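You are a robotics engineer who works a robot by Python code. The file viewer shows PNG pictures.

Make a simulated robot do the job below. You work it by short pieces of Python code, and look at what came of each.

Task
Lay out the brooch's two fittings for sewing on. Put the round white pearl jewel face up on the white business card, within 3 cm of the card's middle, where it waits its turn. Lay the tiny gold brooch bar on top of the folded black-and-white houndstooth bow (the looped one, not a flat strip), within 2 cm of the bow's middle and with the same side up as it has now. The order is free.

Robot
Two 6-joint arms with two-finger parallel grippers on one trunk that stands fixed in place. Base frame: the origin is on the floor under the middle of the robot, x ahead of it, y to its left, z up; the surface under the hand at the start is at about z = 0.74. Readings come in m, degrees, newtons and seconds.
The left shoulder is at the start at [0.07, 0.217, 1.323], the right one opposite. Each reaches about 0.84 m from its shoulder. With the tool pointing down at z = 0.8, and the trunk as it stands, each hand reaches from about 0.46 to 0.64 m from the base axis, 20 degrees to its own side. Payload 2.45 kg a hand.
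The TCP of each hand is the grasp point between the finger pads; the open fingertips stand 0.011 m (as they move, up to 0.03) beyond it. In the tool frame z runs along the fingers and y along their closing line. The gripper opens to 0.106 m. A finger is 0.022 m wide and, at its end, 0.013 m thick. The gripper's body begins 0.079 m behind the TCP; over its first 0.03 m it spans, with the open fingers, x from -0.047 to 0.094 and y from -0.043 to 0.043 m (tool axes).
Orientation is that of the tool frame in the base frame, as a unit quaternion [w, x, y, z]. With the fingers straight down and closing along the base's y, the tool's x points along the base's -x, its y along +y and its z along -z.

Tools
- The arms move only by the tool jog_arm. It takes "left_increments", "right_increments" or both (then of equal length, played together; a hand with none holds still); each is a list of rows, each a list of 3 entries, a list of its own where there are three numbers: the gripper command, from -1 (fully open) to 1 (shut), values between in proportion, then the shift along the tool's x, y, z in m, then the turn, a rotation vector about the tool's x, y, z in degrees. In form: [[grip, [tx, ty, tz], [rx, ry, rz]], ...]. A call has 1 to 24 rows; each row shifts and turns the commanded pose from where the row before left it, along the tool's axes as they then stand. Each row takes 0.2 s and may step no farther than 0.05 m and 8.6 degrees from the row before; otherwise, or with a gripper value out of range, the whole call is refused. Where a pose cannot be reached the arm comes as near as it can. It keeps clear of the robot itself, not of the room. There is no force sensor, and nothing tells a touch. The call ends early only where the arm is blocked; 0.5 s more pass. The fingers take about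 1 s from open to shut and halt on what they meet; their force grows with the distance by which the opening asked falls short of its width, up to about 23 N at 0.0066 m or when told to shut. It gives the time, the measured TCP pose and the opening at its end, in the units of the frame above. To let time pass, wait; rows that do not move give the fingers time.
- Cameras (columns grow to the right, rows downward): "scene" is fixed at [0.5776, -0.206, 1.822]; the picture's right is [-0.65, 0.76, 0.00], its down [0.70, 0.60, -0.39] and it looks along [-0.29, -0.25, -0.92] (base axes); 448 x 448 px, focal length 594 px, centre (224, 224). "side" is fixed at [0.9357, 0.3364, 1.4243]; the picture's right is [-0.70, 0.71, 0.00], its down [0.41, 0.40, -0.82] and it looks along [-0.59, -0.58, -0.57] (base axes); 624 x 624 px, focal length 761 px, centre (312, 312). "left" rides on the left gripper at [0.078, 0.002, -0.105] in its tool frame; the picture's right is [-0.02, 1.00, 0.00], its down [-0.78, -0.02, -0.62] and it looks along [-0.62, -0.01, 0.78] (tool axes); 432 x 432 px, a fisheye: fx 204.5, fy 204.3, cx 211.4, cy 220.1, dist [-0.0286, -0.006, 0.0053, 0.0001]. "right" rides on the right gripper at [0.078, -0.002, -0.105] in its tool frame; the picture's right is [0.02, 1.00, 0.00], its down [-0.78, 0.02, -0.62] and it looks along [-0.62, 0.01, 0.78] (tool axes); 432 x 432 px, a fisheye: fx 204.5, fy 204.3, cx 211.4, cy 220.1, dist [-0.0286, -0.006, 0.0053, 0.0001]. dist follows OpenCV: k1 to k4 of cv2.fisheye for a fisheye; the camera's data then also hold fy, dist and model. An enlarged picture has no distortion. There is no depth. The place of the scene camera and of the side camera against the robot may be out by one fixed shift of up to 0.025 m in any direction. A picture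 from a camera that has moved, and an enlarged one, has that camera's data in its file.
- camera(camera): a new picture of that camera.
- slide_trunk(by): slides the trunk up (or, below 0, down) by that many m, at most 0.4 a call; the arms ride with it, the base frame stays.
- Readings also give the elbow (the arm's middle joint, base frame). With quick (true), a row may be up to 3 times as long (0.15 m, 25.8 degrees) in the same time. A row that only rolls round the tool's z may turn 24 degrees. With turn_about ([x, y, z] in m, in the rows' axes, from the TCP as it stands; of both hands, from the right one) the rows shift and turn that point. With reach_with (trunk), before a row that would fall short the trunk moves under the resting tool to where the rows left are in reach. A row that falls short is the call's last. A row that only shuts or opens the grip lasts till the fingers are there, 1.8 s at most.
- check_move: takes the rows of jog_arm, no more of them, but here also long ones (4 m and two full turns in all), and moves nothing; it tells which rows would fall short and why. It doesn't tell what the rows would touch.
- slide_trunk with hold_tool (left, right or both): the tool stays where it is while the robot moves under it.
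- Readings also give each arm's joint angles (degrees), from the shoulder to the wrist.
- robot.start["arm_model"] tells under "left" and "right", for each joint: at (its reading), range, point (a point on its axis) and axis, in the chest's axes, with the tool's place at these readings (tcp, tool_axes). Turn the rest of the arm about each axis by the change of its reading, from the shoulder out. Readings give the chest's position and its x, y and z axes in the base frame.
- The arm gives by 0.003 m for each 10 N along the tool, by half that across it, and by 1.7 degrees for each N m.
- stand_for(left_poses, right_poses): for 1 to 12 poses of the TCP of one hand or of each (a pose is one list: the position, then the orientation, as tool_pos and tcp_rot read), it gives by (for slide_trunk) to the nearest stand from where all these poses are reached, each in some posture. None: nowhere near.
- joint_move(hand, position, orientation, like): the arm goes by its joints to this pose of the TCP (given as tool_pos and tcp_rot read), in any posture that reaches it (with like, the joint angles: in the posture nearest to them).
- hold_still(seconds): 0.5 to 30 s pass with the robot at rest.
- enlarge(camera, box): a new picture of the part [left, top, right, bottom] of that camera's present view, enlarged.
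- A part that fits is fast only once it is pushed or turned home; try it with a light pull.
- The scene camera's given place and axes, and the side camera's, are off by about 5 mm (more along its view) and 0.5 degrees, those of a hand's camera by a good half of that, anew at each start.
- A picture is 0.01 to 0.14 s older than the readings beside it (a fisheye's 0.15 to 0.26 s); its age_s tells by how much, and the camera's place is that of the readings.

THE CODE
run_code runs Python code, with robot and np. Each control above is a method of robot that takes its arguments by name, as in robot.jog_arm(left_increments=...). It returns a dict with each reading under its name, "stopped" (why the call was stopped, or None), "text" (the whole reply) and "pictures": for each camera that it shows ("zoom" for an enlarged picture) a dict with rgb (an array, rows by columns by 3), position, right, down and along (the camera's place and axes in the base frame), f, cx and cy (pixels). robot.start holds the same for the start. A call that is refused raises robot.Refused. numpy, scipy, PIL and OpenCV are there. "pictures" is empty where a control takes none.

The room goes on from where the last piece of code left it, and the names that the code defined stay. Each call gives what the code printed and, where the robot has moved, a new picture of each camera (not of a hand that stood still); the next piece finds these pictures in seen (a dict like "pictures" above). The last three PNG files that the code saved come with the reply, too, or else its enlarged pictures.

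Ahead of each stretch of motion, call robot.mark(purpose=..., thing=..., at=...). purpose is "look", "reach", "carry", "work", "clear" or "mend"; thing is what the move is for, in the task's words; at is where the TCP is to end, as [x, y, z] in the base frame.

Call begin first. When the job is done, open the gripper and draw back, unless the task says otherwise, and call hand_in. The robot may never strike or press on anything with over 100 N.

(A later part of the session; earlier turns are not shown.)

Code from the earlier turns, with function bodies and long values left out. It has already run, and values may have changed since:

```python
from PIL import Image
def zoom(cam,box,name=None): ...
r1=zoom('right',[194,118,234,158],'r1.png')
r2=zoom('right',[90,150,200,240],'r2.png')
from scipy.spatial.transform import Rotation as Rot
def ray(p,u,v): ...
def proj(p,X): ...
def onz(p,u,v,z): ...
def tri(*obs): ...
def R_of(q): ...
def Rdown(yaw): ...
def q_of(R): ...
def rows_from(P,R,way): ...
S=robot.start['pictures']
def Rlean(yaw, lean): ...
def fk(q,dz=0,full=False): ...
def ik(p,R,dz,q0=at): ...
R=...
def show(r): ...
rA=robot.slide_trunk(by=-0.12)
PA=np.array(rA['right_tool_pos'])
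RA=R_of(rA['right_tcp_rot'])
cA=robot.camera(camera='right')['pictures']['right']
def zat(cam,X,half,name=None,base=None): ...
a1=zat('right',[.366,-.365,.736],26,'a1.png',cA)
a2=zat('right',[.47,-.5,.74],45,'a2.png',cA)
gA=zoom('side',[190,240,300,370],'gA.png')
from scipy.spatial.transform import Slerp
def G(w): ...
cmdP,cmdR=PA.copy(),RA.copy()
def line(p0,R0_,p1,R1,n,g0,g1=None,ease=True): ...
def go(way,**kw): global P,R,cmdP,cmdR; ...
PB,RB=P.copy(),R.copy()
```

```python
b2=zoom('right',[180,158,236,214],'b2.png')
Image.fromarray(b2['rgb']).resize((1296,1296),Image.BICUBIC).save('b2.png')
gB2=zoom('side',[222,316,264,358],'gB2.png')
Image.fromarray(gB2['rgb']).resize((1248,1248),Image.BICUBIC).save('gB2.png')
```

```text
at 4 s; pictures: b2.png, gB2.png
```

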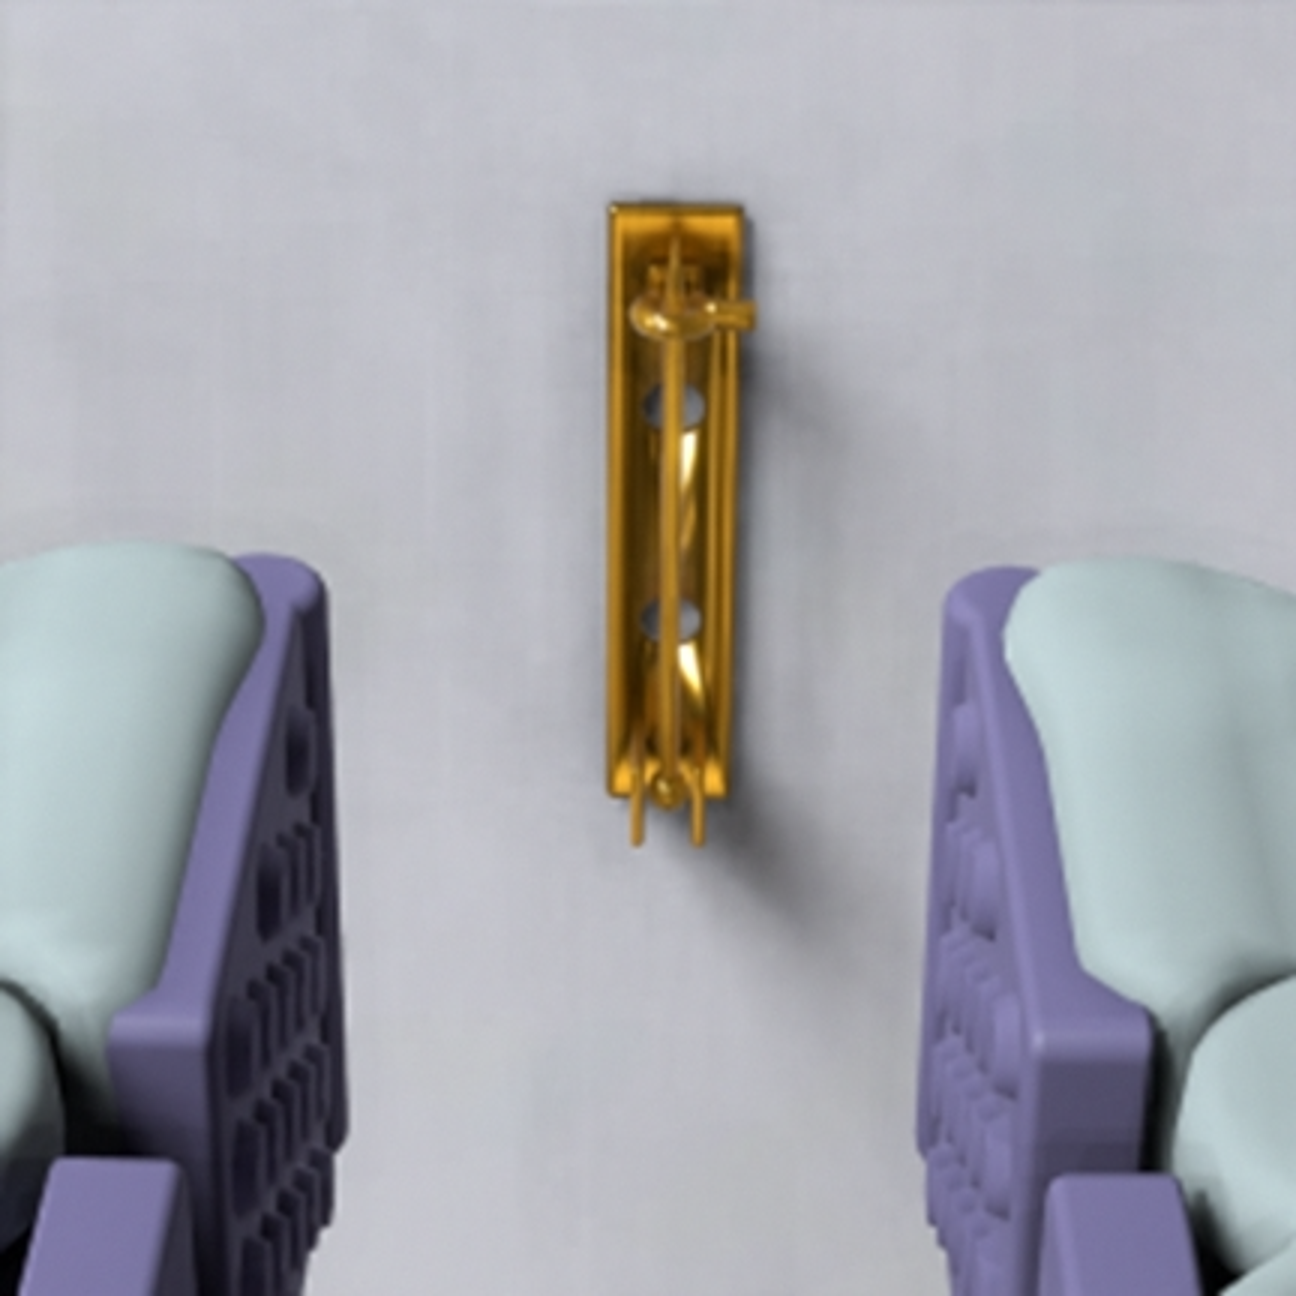

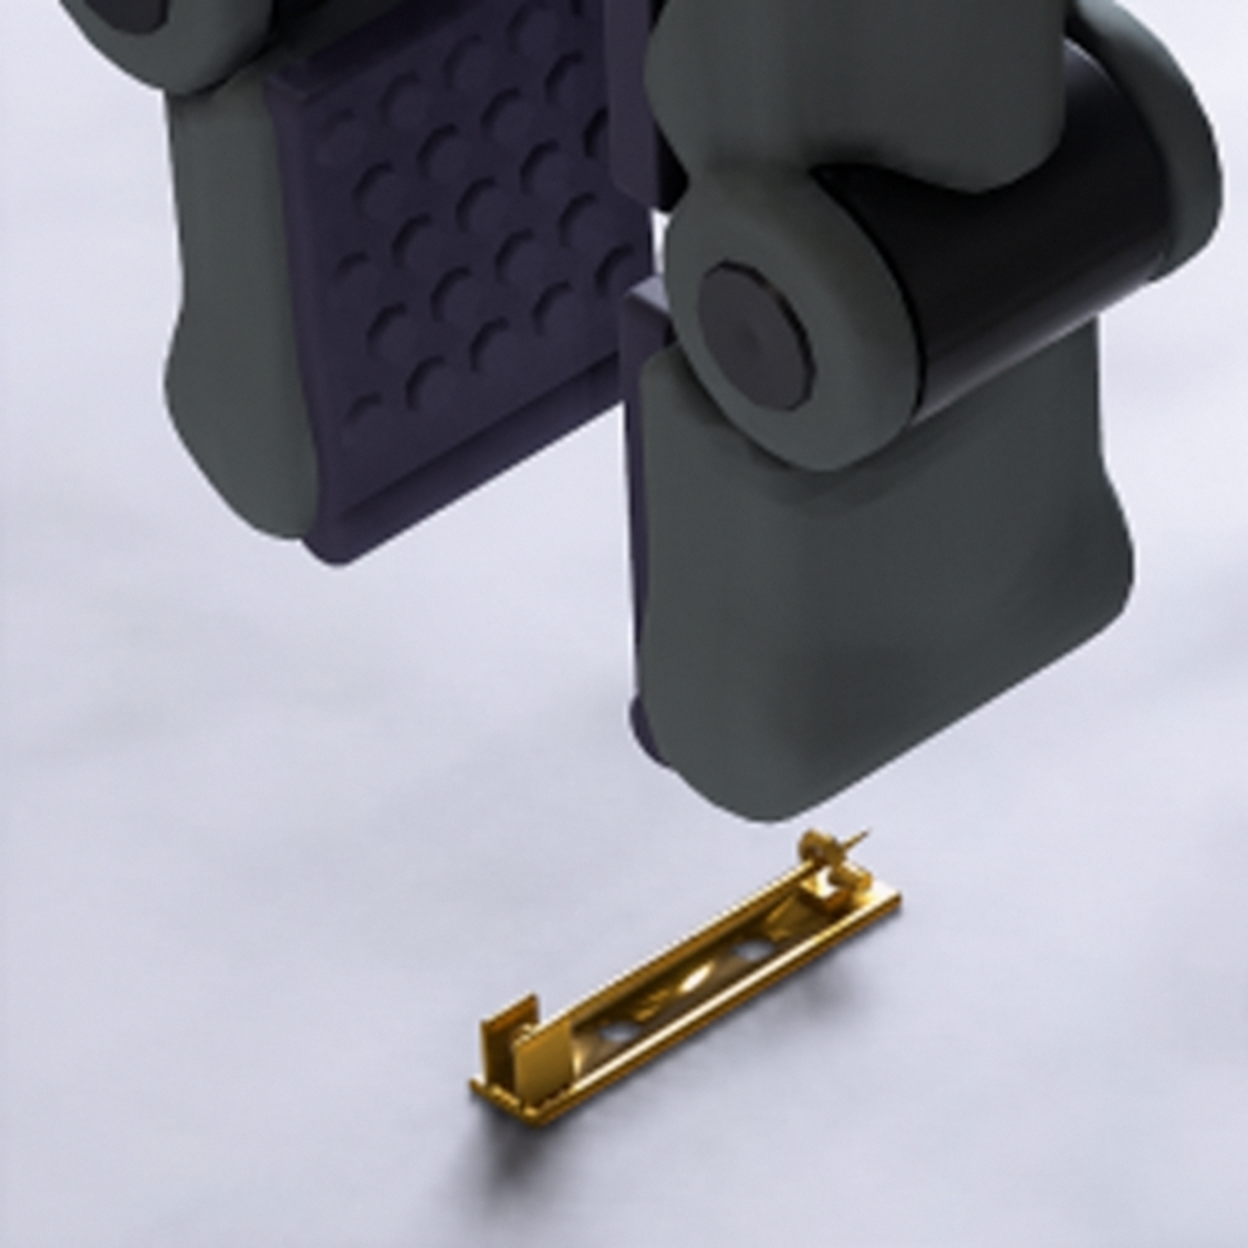

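```python
def T(a,b): return tri((b2,a[0]/3,a[1]/3),(gB2,b[0]/2,b[1]/2))
C={'bar +x -y':((610,797),(470,1086)),'bar +x +y':((727,797),(538,1122)),'bar -x +y':((742,205),(902,900)),
'hole1':((673,406),(750,950)),'hole2':((670,620),(618,1030)),'tab top':((637,845),(482,1022)),
'padL tip':((343,1135),(342,560)),'padR tip':((920,1140),(645,745)),'padR top':None}
for k,v in C.items():
    if v: print(k,*T(*v))
# put both on the hand camera's rays
def onray(a,b):
    o,d=ray(b2,a[0]/3,a[1]/3);o2,d2=ray(gB2,b[0]/2,b[1]/2)
    t=np.linalg.lstsq(np.c_[d,-d2],o2-o,rcond=None)[0];return o+t[0]*d
for k,v in C.items():
    if v: print(k,onray(*v))
print('three-view', tri((r1,213.5,203),(a1,219.5,207),(b2,673/3,406/3)),tri((r1,213.5,254),(a1,219.5,270),(b2,670/3,620/3)))
# fingertips in the tool frame, from the hand camera alone, by their known 22 mm width
for n,near,far in[('L',(322,575),(345,1135)),('R',(950,585),(920,1142))]:
    o,d1=ray(b2,near[0]/3,near[1]/3);_,d2=ray(b2,far[0]/3,far[1]/3)
    for zt in(.026,.028,.030,.032):
        z=PB[2]-zt;print(n,zt,RB.T@(onz(b2,near[0]/3,near[1]/3,z)-PB),RB.T@(onz(b2,far[0]/3,far[1]/3,z)-PB))
```

```text
bar +x -y [ 0.3806 -0.3658  0.7344] [0.0018, 0.0018]
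bar +x +y [ 0.3803 -0.3609  0.7346] [0.0018, 0.0018]
bar -x +y [ 0.3549 -0.362   0.7337] [0.0014, 0.0014]
hole1 [ 0.3632 -0.3642  0.734 ] [0.0015, 0.0015]
hole2 [ 0.3724 -0.3638  0.7343] [0.0016, 0.0016]
tab top [ 0.3803 -0.3647  0.7388] [0.0017, 0.0017]
padL tip [ 0.3792 -0.375   0.7617] [0.002, 0.002]
padR tip [ 0.3786 -0.3535  0.7612] [0.0022, 0.0022]
bar +x -y [ 0.3817 -0.3672  0.735 ]
bar +x +y [ 0.3813 -0.3623  0.7351]
bar -x +y [ 0.3557 -0.363   0.734 ]
hole1 [ 0.3641 -0.3653  0.7344]
hole2 [ 0.3733 -0.365   0.7348]
tab top [ 0.3813 -0.366   0.7394]
padL tip [ 0.3802 -0.3765  0.7625]
padR tip [ 0.3798 -0.3551  0.7619]
three-view (array([ 0.361 , -0.3653,  0.7413]), [0.0002, 0.0004, 0.0002]) (array([ 0.3702, -0.365 ,  0.741 ]), [0.0003, 0.0004, 0.0002])
L 0.026 [ 0.0086 -0.0119  0.026 ] [-0.0133 -0.0119  0.0261]
L 0.028 [ 0.0076 -0.0121  0.028 ] [-0.0147 -0.012   0.0281]
L 0.03 [ 0.0065 -0.0123  0.03  ] [-0.0161 -0.0122  0.0301]
L 0.032 [ 0.0054 -0.0124  0.032 ] [-0.0175 -0.0124  0.0321]
R 0.026 [0.0087 0.0083 0.026 ] [-0.0132  0.0084  0.026 ]
R 0.028 [0.0076 0.0085 0.028 ] [-0.0146  0.0085  0.028 ]
R 0.03 [0.0066 0.0086 0.03  ] [-0.0159  0.0087  0.03  ]
R 0.032 [0.0055 0.0087 0.032 ] [-0.0173  0.0088  0.032 ]
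at 4 s; pictures: none, as the robot has not moved
```

```python
rC=go(line(cmdP,cmdR,cmdP+[-.0005,.0007,-.0265],cmdR,4,G(.02)))
PC,RC=P.copy(),R.copy()
c2=zoom('right',[180,158,236,214],'c2.png')
Image.fromarray(c2['rgb']).resize((1296,1296),Image.BICUBIC).save('c2.png')
gC2=zoom('side',[222,322,264,364],'gC2.png')
Image.fromarray(gC2['rgb']).resize((1248,1248),Image.BICUBIC).save('gC2.png')
```

```text
stopped None
time_s 4.9
right_tool_pos [0.3622, -0.3642, 0.7698]
right_tcp_rot [0.001, -0.015, 1.0, 0.0]
right_width 0.0199
right_joint angles [-15.9, 48.9, 0.0, 113.9, 46.3, -90.1, 16.0]
chest position [0.0027, -0.0008, 1.203]
cmd [ 0.3635 -0.3623  0.7685] err [-0.0013 -0.0019  0.0013] [ 0.0018 -0.1146 -0.0813]
at 5 s; pictures: scene, right, side, c2.png, gC2.png
```

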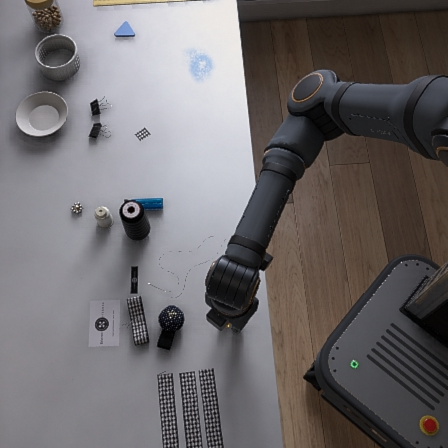

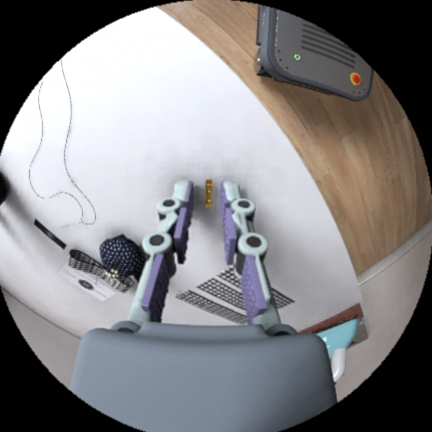

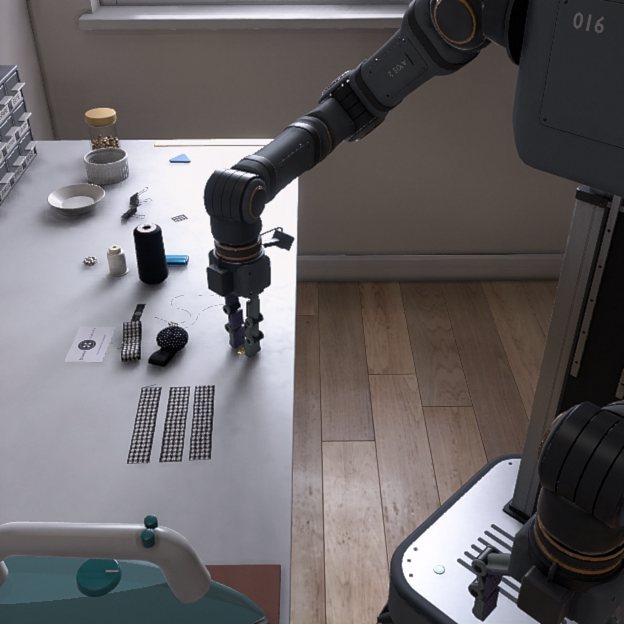

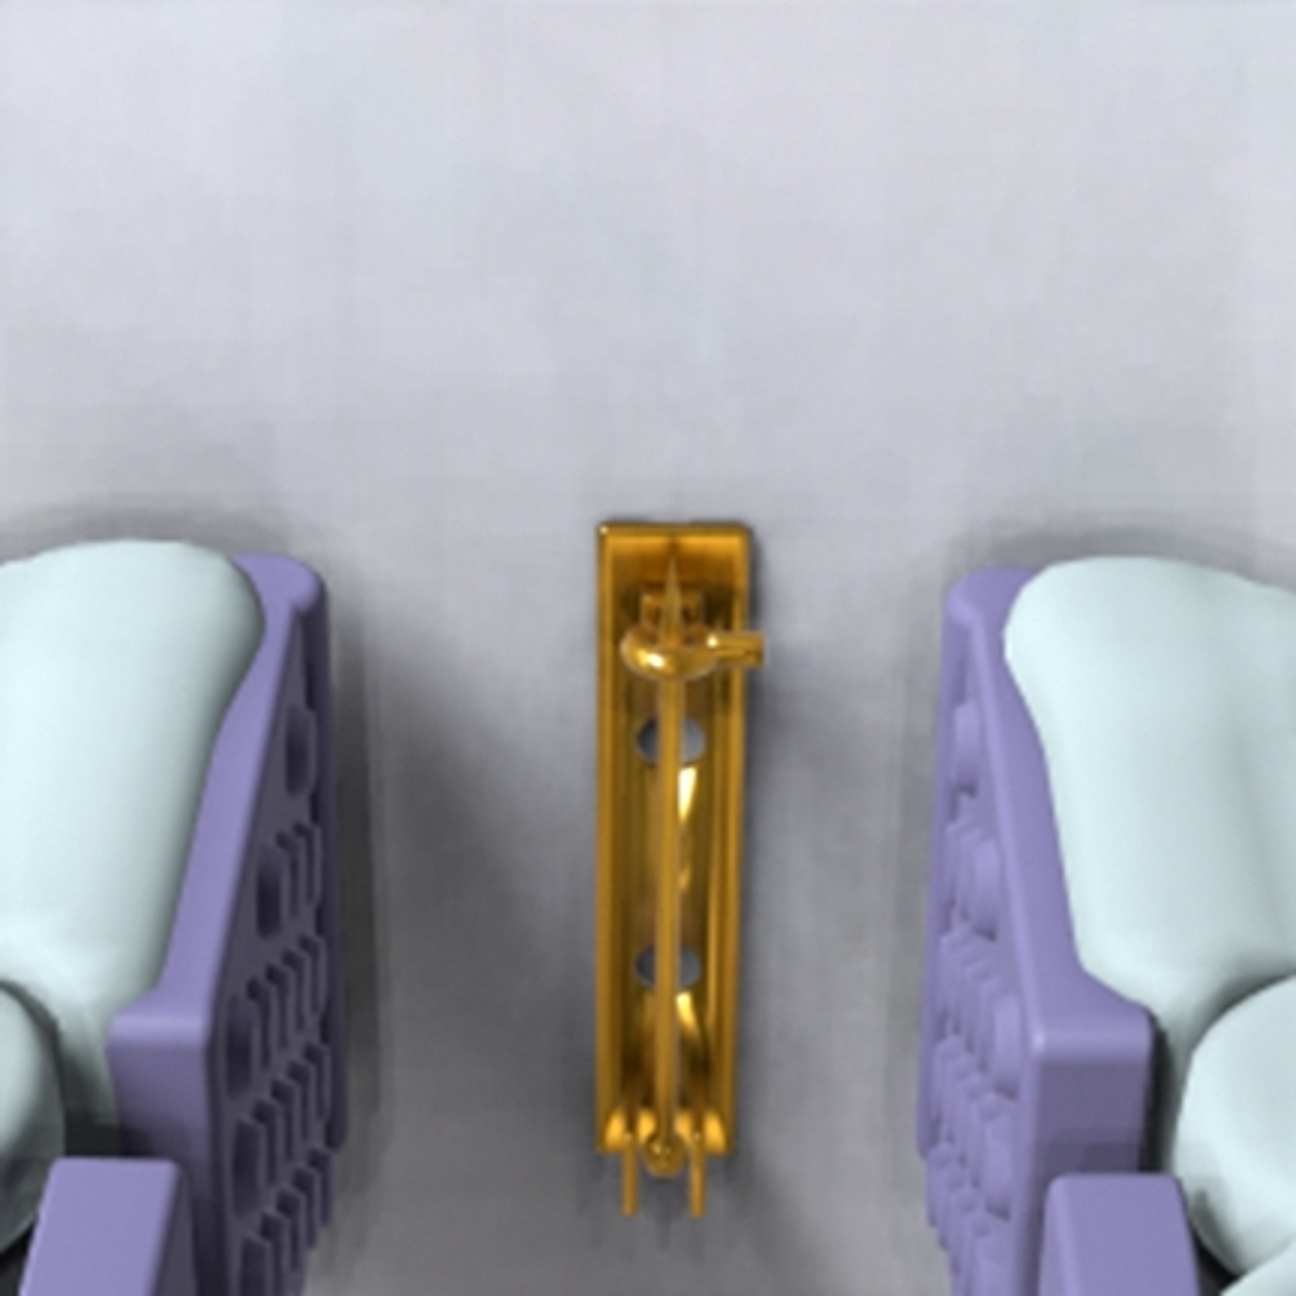

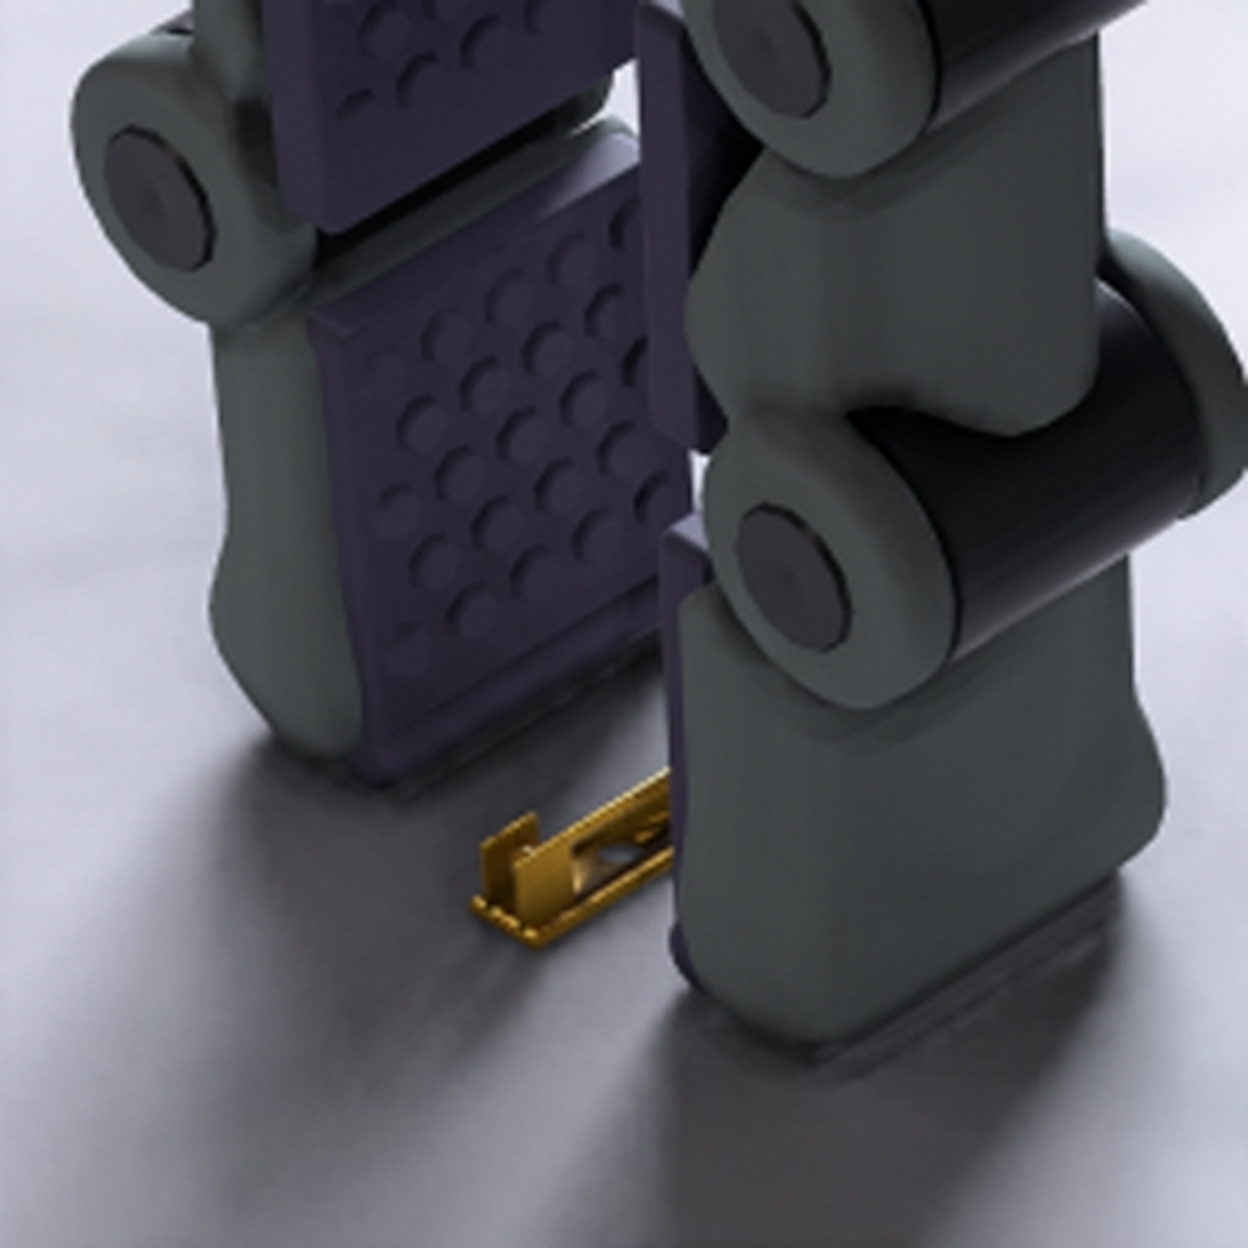

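```python
def onray2(pa,a,pb,b):
    o,d=ray(pa,*a);o2,d2=ray(pb,*b)
    t=np.linalg.lstsq(np.c_[d,-d2],o2-o,rcond=None)[0];return o+t[0]*d
for k,a,b in[('bar -y',(598,1150),(472,908)),('bar +y',(732,1152),(538,944)),('tab',(629,1215),(483,843)),('padL',(343,1135),(383,783)),('padR',(920,1140),(686,972))]:
    print(k,onray2(c2,np.array(a)/3,gC2,np.array(b)/2))
print(tri((b2,673/3,406/3),(c2,670/3,741/3)),tri((a1,219.5,207),(c2,670/3,741/3)))
```

```text
bar -y [ 0.3814 -0.3678  0.735 ]
bar +y [ 0.3812 -0.3628  0.7351]
tab [ 0.3812 -0.3666  0.7394]
padL [ 0.3796 -0.3773  0.7373]
padR [ 0.3793 -0.3559  0.7365]
(array([ 0.3641, -0.3656,  0.7343]), [0.0003, 0.0003]) (array([ 0.3639, -0.3654,  0.7349]), [0.0005, 0.0005])
at 5 s; pictures: none, as the robot has not moved
```

```python
p=cmdP+[0,.001,-.0017]
rD=go([(G(.016),p,cmdR),(G(.012),p,cmdR),(G(.008),p,cmdR),(1.0,p,cmdR)])
PD,RD=P.copy(),R.copy()
d2=zoom('right',[180,158,236,214],'d2.png')
Image.fromarray(d2['rgb']).resize((864,864),Image.BICUBIC).save('d2.png')
gD2=zoom('side',[222,322,264,364],'gD2.png')
```

```text
stopped None
time_s 6.4
right_tool_pos [0.3605, -0.362, 0.769]
right_tcp_rot [0.0, -0.016, 1.0, 0.001]
right_width 0.005
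right_joint angles [-15.5, 47.9, 0.0, 113.6, 45.5, -90.8, 15.4]
chest position [0.0025, -0.0005, 1.2026]
cmd [ 0.3635 -0.3613  0.7668] err [-0.003  -0.0007  0.0022] [0.1146 0.0018 0.0333]
at 6 s; pictures: scene, right, side, d2.png, gD2.png
```

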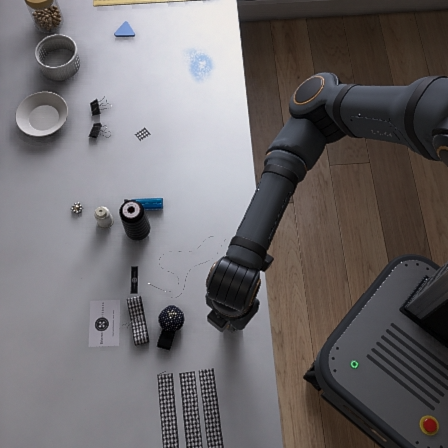

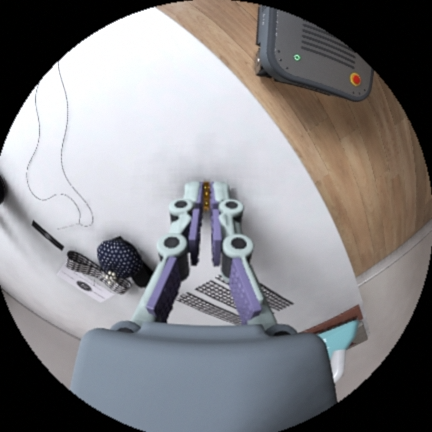

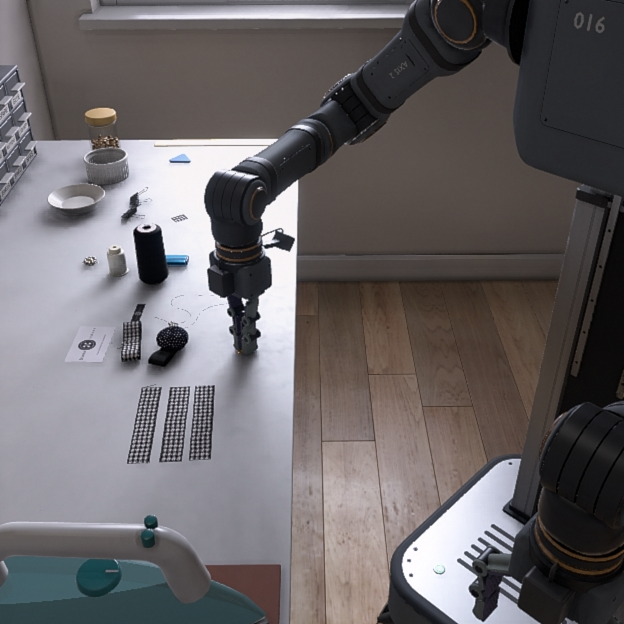

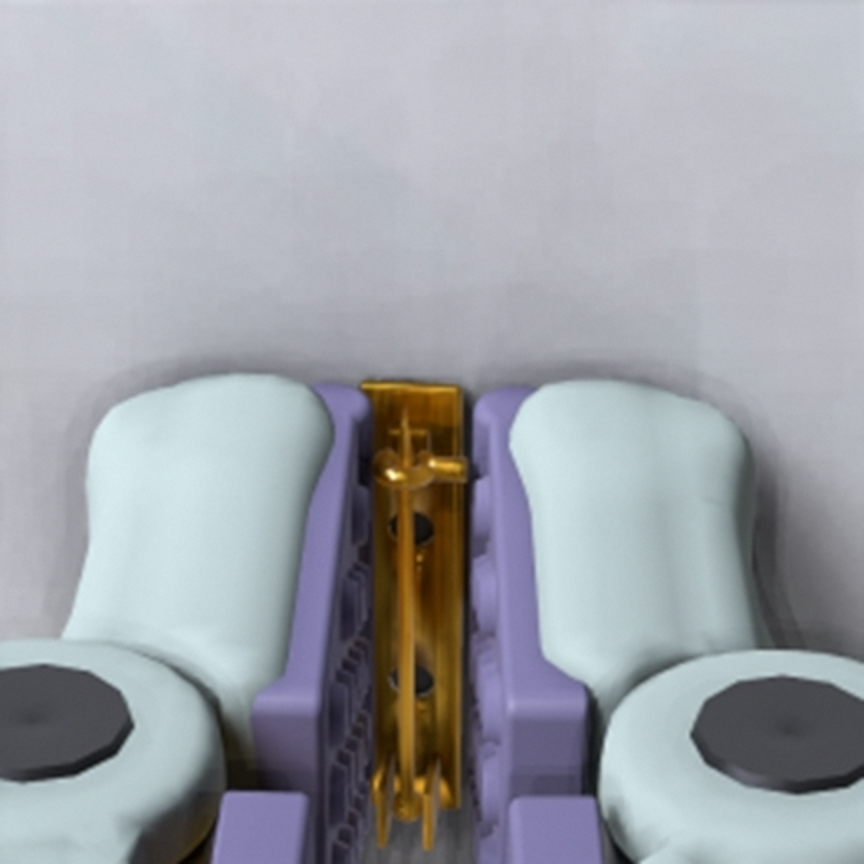

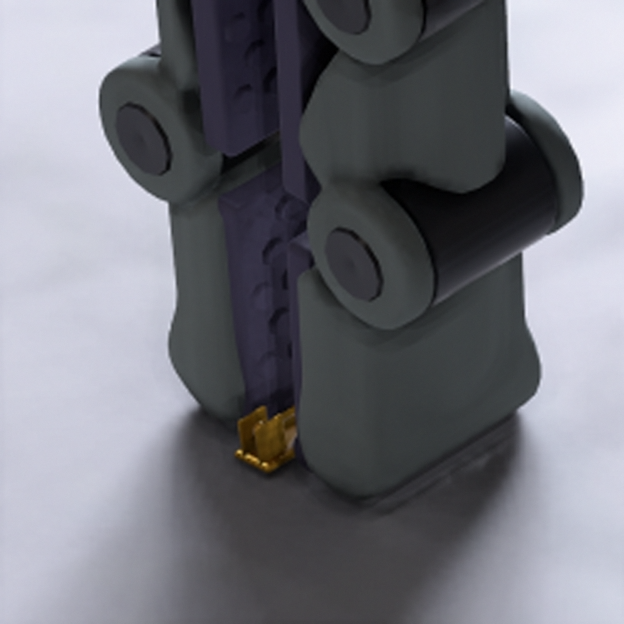

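```python
from scipy.interpolate import CubicSpline, PchipInterpolator
def spline(ps,R0_,R1,n,g0,g1=None,r0=0.,r1=1.,gs=(0,1)):
    ps=np.array(ps,float);s=np.r_[0,np.cumsum(np.linalg.norm(np.diff(ps,axis=0),axis=1))];s/=s[-1]
    cs=PchipInterpolator(s,ps);sl=Slerp([0,1],Rot.from_matrix([R0_,R1]));out=[]
    for i in range(1,n+1):
        t=i/n;e=0.5*t+0.5*(0.5-0.5*np.cos(np.pi*t))
        u=np.clip((t-r0)/(r1-r0),0,1);u=0.6*u+0.4*(0.5-0.5*np.cos(np.pi*u))
        w=np.clip((t-gs[0])/(gs[1]-gs[0]),0,1)
        out.append((g0 if g1 is None else g0+(g1-g0)*w,cs(e),sl(u).as_matrix()))
    return out
robot.mark(purpose='carry',thing='tiny gold brooch bar',at=[.474,-.492,.776])
rE=go(spline([cmdP,cmdP+[.001,-.001,.02],[.372,-.371,.812]],cmdR,Rdown(8),4,1.0,r0=.3))
e2=zoom('right',[180,158,236,214],'e2.png')
gE=zat('side',P+[0,0,-.025],22,'gE.png',S['side'])
```

```text
stopped None
time_s 8.5
right_tool_pos [0.3704, -0.3716, 0.813]
right_tcp_rot [-0.001, -0.068, 0.998, 0.001]
right_width 0.005
right_joint angles [-14.4, 59.2, 0.0, 116.6, 56.2, -90.0, 14.9]
chest position [0.0034, -0.0001, 1.2026]
cmd [ 0.372 -0.371  0.812] err [-0.0016 -0.0006  0.001 ] [ 0.1063  0.1223 -0.2042]
at 8 s; pictures: scene, right, side, e2.png, gE.png
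```

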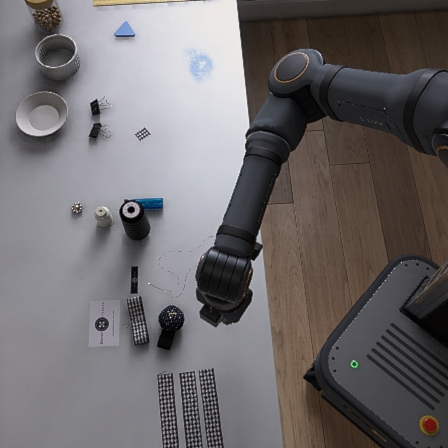

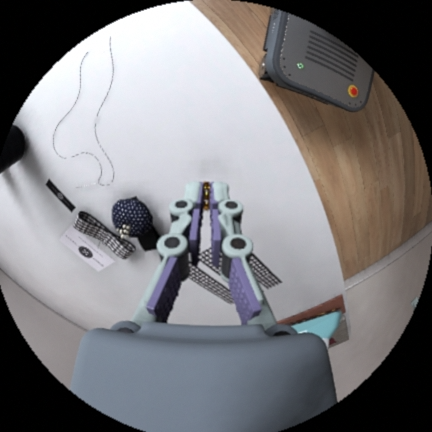

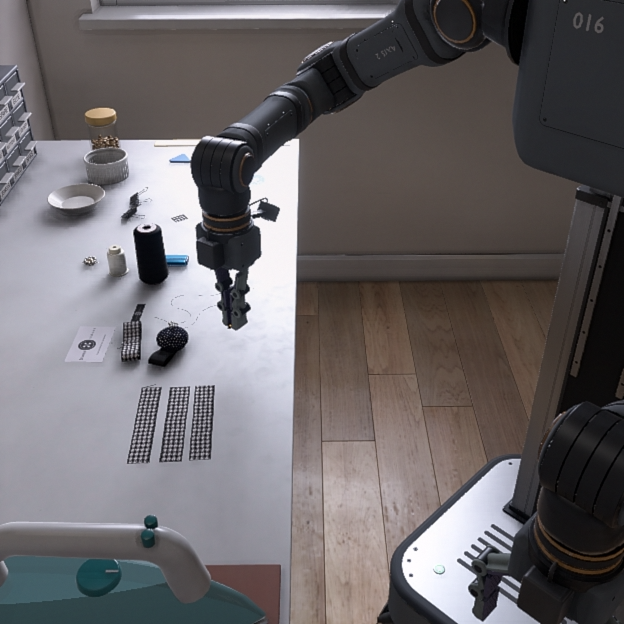

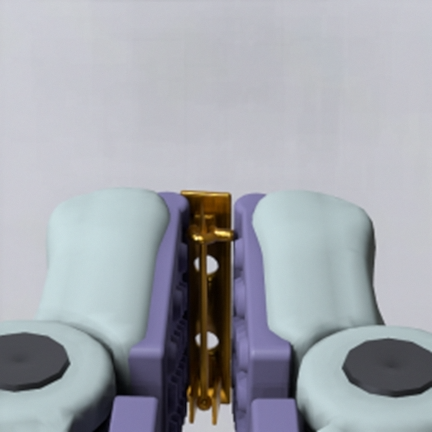

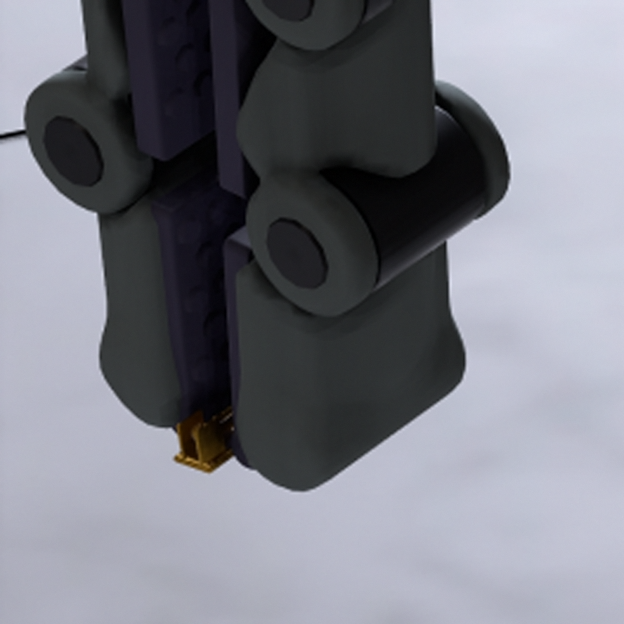

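```python
cE=robot.camera(camera='right')['pictures']['right']
e3=zat('right',[.477,-.495,.742],40,None,cE)
Image.fromarray(e3['rgb']).resize((1296,1296),Image.BICUBIC).save('e3.png')
```

```text
at 8 s; pictures: e3.png
```

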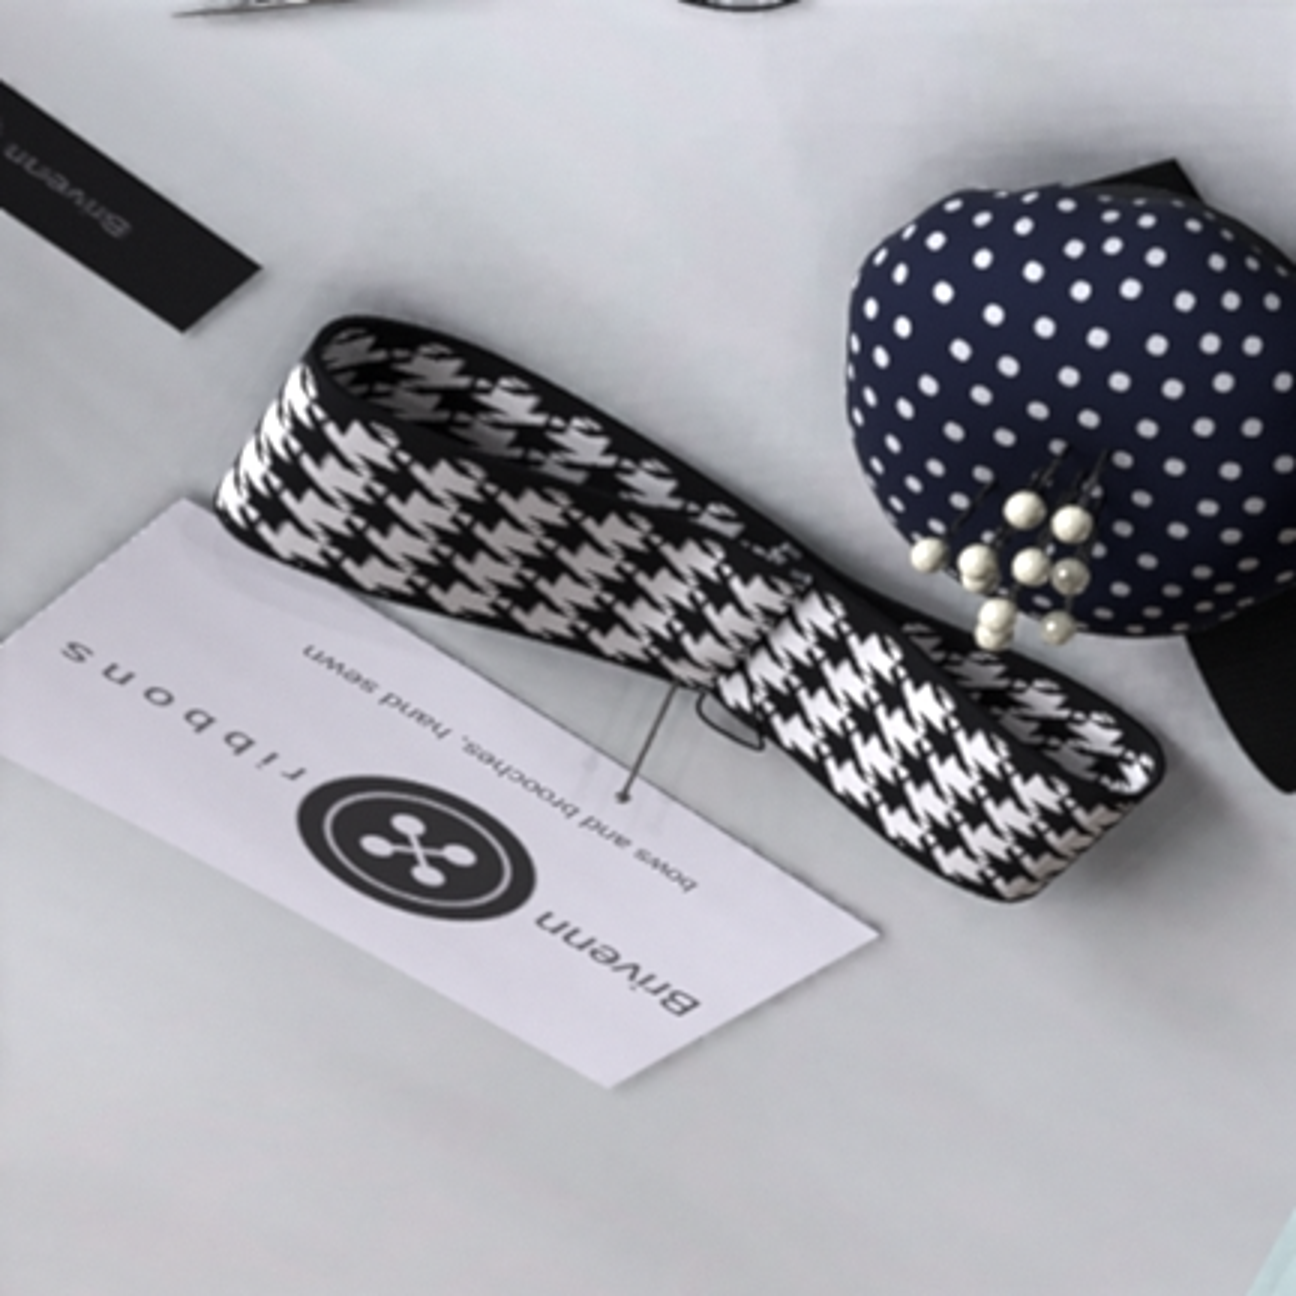

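```python
zt=0.738
def E(u,v,z=zt): return onz(e3,u/3,v/3,z)
print('card',E(882,934),E(613,1088),E(186,498),'label',E(262,267),E(185,332))
A_=E(520,368,zt+.0005);B_=E(1020,667,zt+.0005);print(A_,B_,np.degrees(np.arctan2(*(B_-A_)[[1,0]])))
ax=np.array([np.cos(np.radians(53.6)),np.sin(np.radians(53.6)),0]);nn=np.array([ax[1],-ax[0],0])
M=E(810,553,zt+.0005)
def onplane(u,v,off=0):
    o,d=ray(e3,u/3,v/3);t=((M+off*nn-o)@nn)/(d@nn);X=o+t*d;return np.array([(X-M)@ax,X[2]-zt])*1000
print('M',M,'mid',M+.0125*nn)
for p in[(312,350),(330,400),(400,440),(500,472),(600,497),(700,525),(770,555),(812,577),(860,610),(930,672),(1000,732),(1070,785),(1130,797),(1165,760)]: print('near',onplane(*p).round(1))
for p in[(215,505),(260,555),(350,592),(450,620),(560,652),(640,675),(700,692),(750,735),(830,800),(920,868),(1010,902)]: print('far',onplane(*p,.026).round(1))
rF=go(spline([cmdP,[.40,-.405,.838],[.44,-.453,.842],[.468,-.486,.828],[.4735,-.4925,.803]],cmdR,Rdown(53.6),10,1.0,r1=.9))
PF,RF=P.copy(),R.copy()
h2=zoom('right',[157,125,257,225])
Image.fromarray(h2['rgb']).resize((1296,1296),Image.BICUBIC).save('h2.png')
gF=zoom('side',[102,300,162,360]);Image.fromarray(gF['rgb']).resize((1248,1248),Image.BICUBIC).save('gF.png')
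```

```text
card [ 0.5364 -0.4926  0.738 ] [ 0.5752 -0.5334  0.738 ] [ 0.4736 -0.5535  0.738 ] label [ 0.4411 -0.5358  0.738 ] [ 0.4506 -0.546   0.738 ]
[ 0.4497 -0.5139  0.7385] [ 0.4851 -0.4695  0.7385] 51.47167010478646
M [ 0.471  -0.4896  0.7385] mid [ 0.4811 -0.4971  0.7385]
near [-46.5   8.7]
near [-42.4  12.8]
near [-35.9  13. ]
near [-27.6  10.7]
near [-19.3   7.5]
near [-10.3   4.4]
near [-3.2  3.4]
near [1.5 3.2]
near [7.2 3.9]
near [16.6  6.7]
near [25.9  9.2]
near [35.2 11. ]
near [41.8  8.4]
near [43.9  1.4]
far [-46.    9.5]
far [-40.   12.3]
far [-31.8  11.4]
far [-23.1   9. ]
far [-12.9   6.3]
far [-5.1  4.2]
far [0.9 2.6]
far [7.7 4.5]
far [18.5  7.3]
far [30.7  9.9]
far [41.5  8.5]
stopped None
time_s 11.1
right_tool_pos [0.4694, -0.4948, 0.8041]
right_tcp_rot [0.002, -0.449, 0.893, 0.001]
right_width 0.005
right_joint angles [13.9, 45.6, 0.0, 79.2, 44.5, -96.0, -61.1]
chest position [0.0038, -0.0002, 1.2026]
cmd [ 0.4735 -0.4925  0.803 ] err [-0.0041 -0.0023  0.0011] [ 0.2057 -0.153  -0.2135]
at 11 s; pictures: scene, right, side, h2.png, gF.png
```

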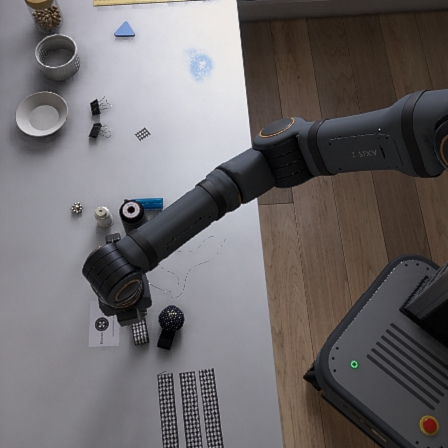

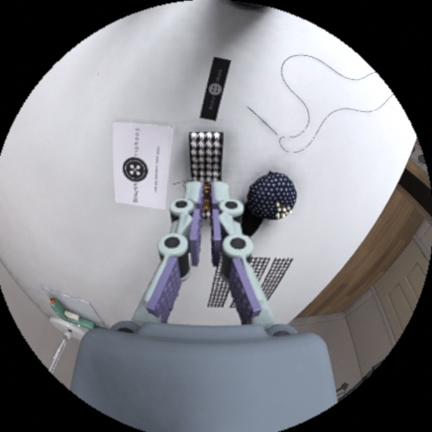

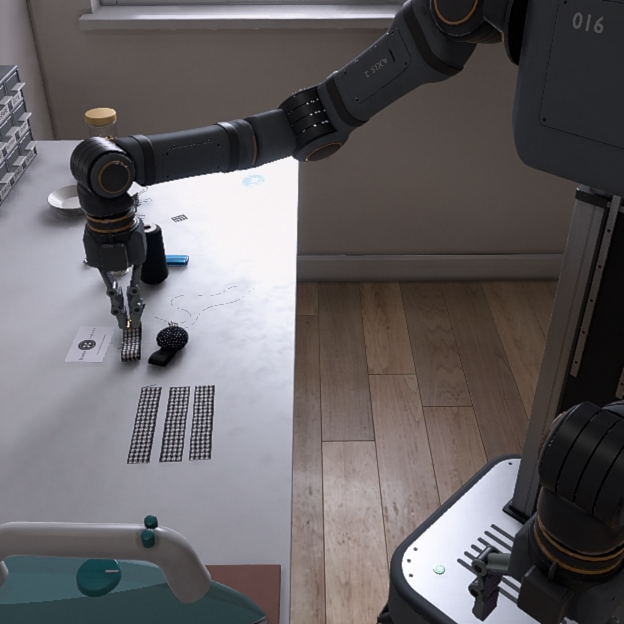

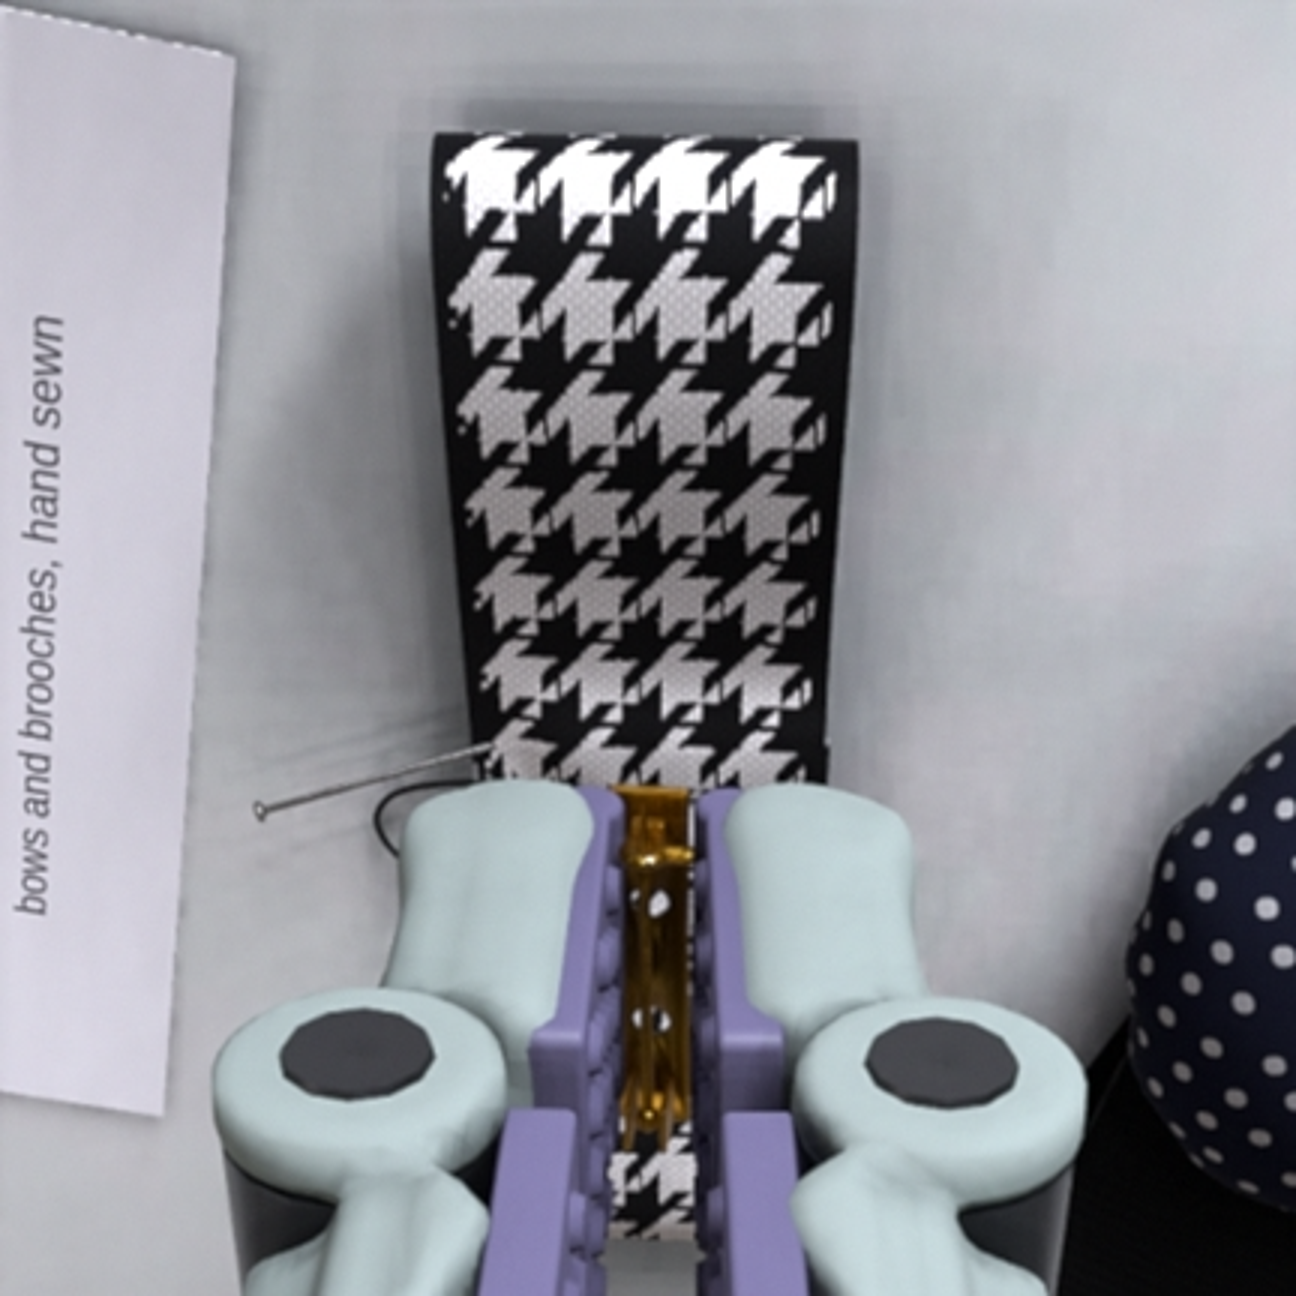

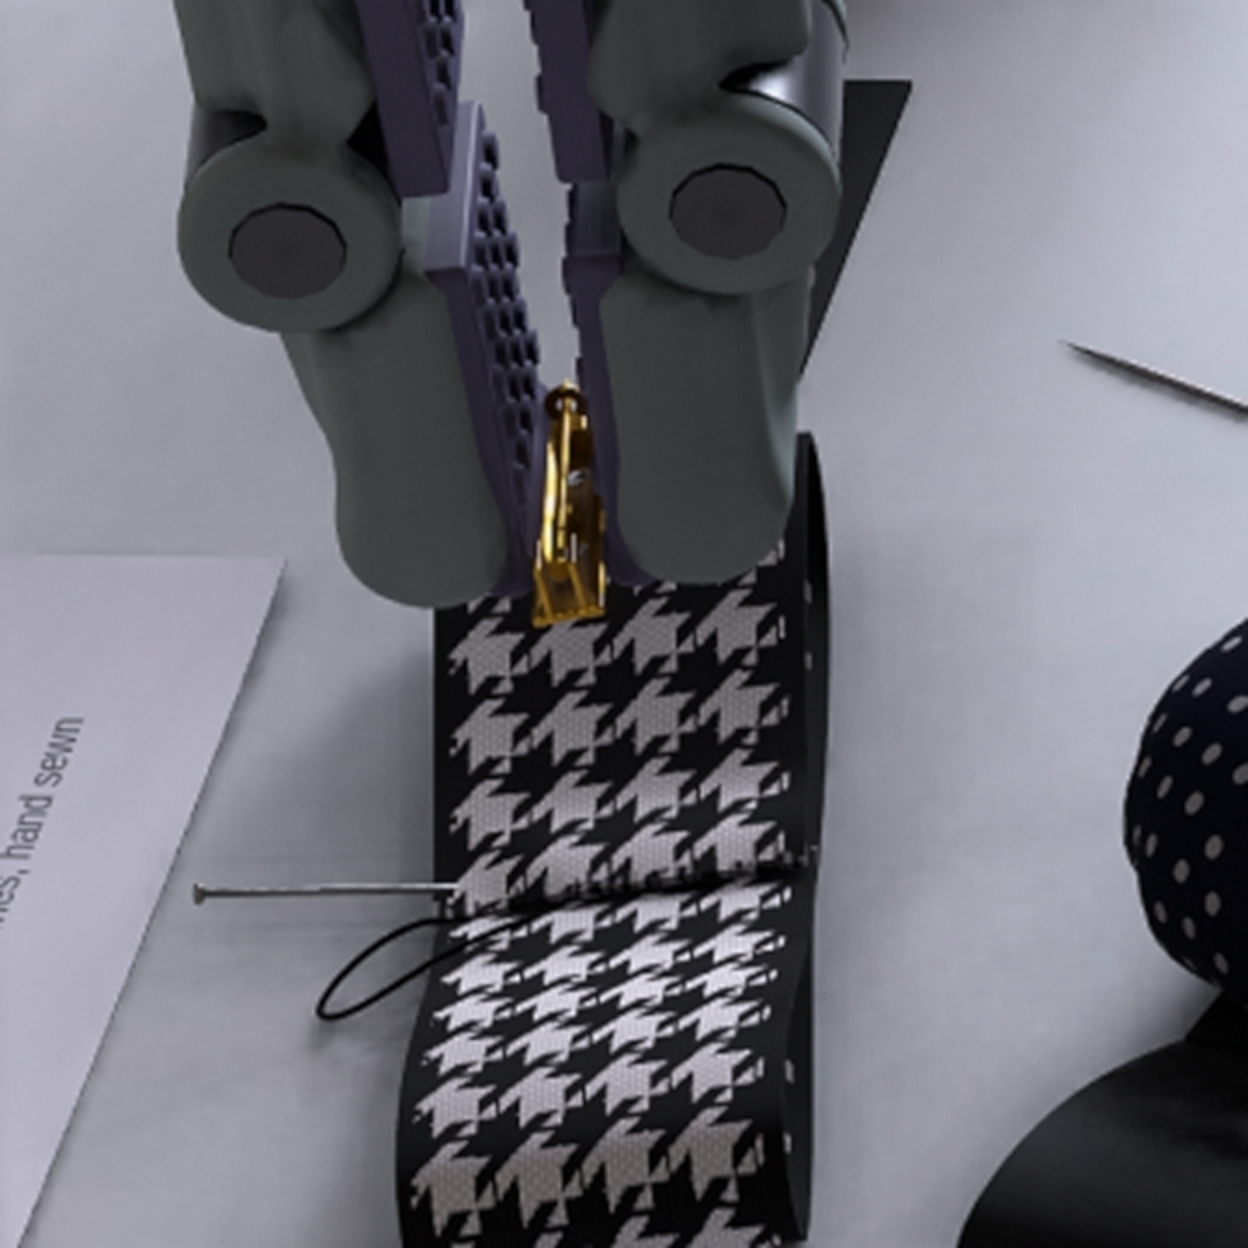

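```python
def U(a,b): return onray2(h2,np.array(a)/3,gF,np.array(b)/2)
Q={k:U(*v) for k,v in {'barL':((622,1122),(535,624)),'barR':((688,1122),(605,614)),'entry':((497,744),(458,889)),'head':((260,810),(198,894)),'tip':((828,745),(817,850)),'card':((236,57),(286,560)),'pivL':None}.items() if v}
for k,v in Q.items(): print(k,v,'tool',RF.T@(v-PF))
ztab=Q['card'][2]
print('bow edges (tool)',[RF.T@(onz(h2,u/3,v/3,ztab+h)-PF) for u,v,h in[(434,133,.008),(858,141,.008),(470,740,.0035),(828,740,.0035)]])
# valley line from the side camera, shifted so that the pin entry agrees
sh=Q['entry']-onz(gF,458/2,889/2,Q['entry'][2])
V=[onz(gF,u/2,v/2,ztab+.003)+sh for u,v in[(441,920),(812,870)]];print('valley',V,[RF.T@(v-PF) for v in V])
print('bar near end',RF.T@(onz(h2,653/3,786/3,Q['barL'][2])-PF))
```

```text
barL [ 0.4851 -0.4793  0.7713] tool [-0.0217 -0.0034  0.0329]
barR [ 0.4812 -0.4767  0.7715] tool [-0.0214  0.0013  0.0327]
entry [ 0.4858 -0.4962  0.7394] tool [-0.0084 -0.014   0.0648]
head [ 0.5027 -0.504   0.7437] tool [-0.0122 -0.0322  0.0604]
tip [ 0.4646 -0.4813  0.7398] tool [-0.0077  0.0119  0.0643]
card [ 0.47   -0.5444  0.7357] tool [ 0.0397 -0.03    0.0683]
bow edges (tool) [array([ 0.0372, -0.0163,  0.0603]), array([0.0373, 0.0112, 0.0603]), array([-0.0082, -0.0161,  0.065 ]), array([-0.0076,  0.0119,  0.065 ])]
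valley [array([ 0.4883, -0.4948,  0.7387]), array([ 0.4662, -0.4809,  0.7387])] [array([-0.0109, -0.0152,  0.0655]), array([-0.009 ,  0.0109,  0.0655])]
bar near end [ 0.005  -0.0014  0.0328]
at 11 s; pictures: none, as the robot has not moved
```

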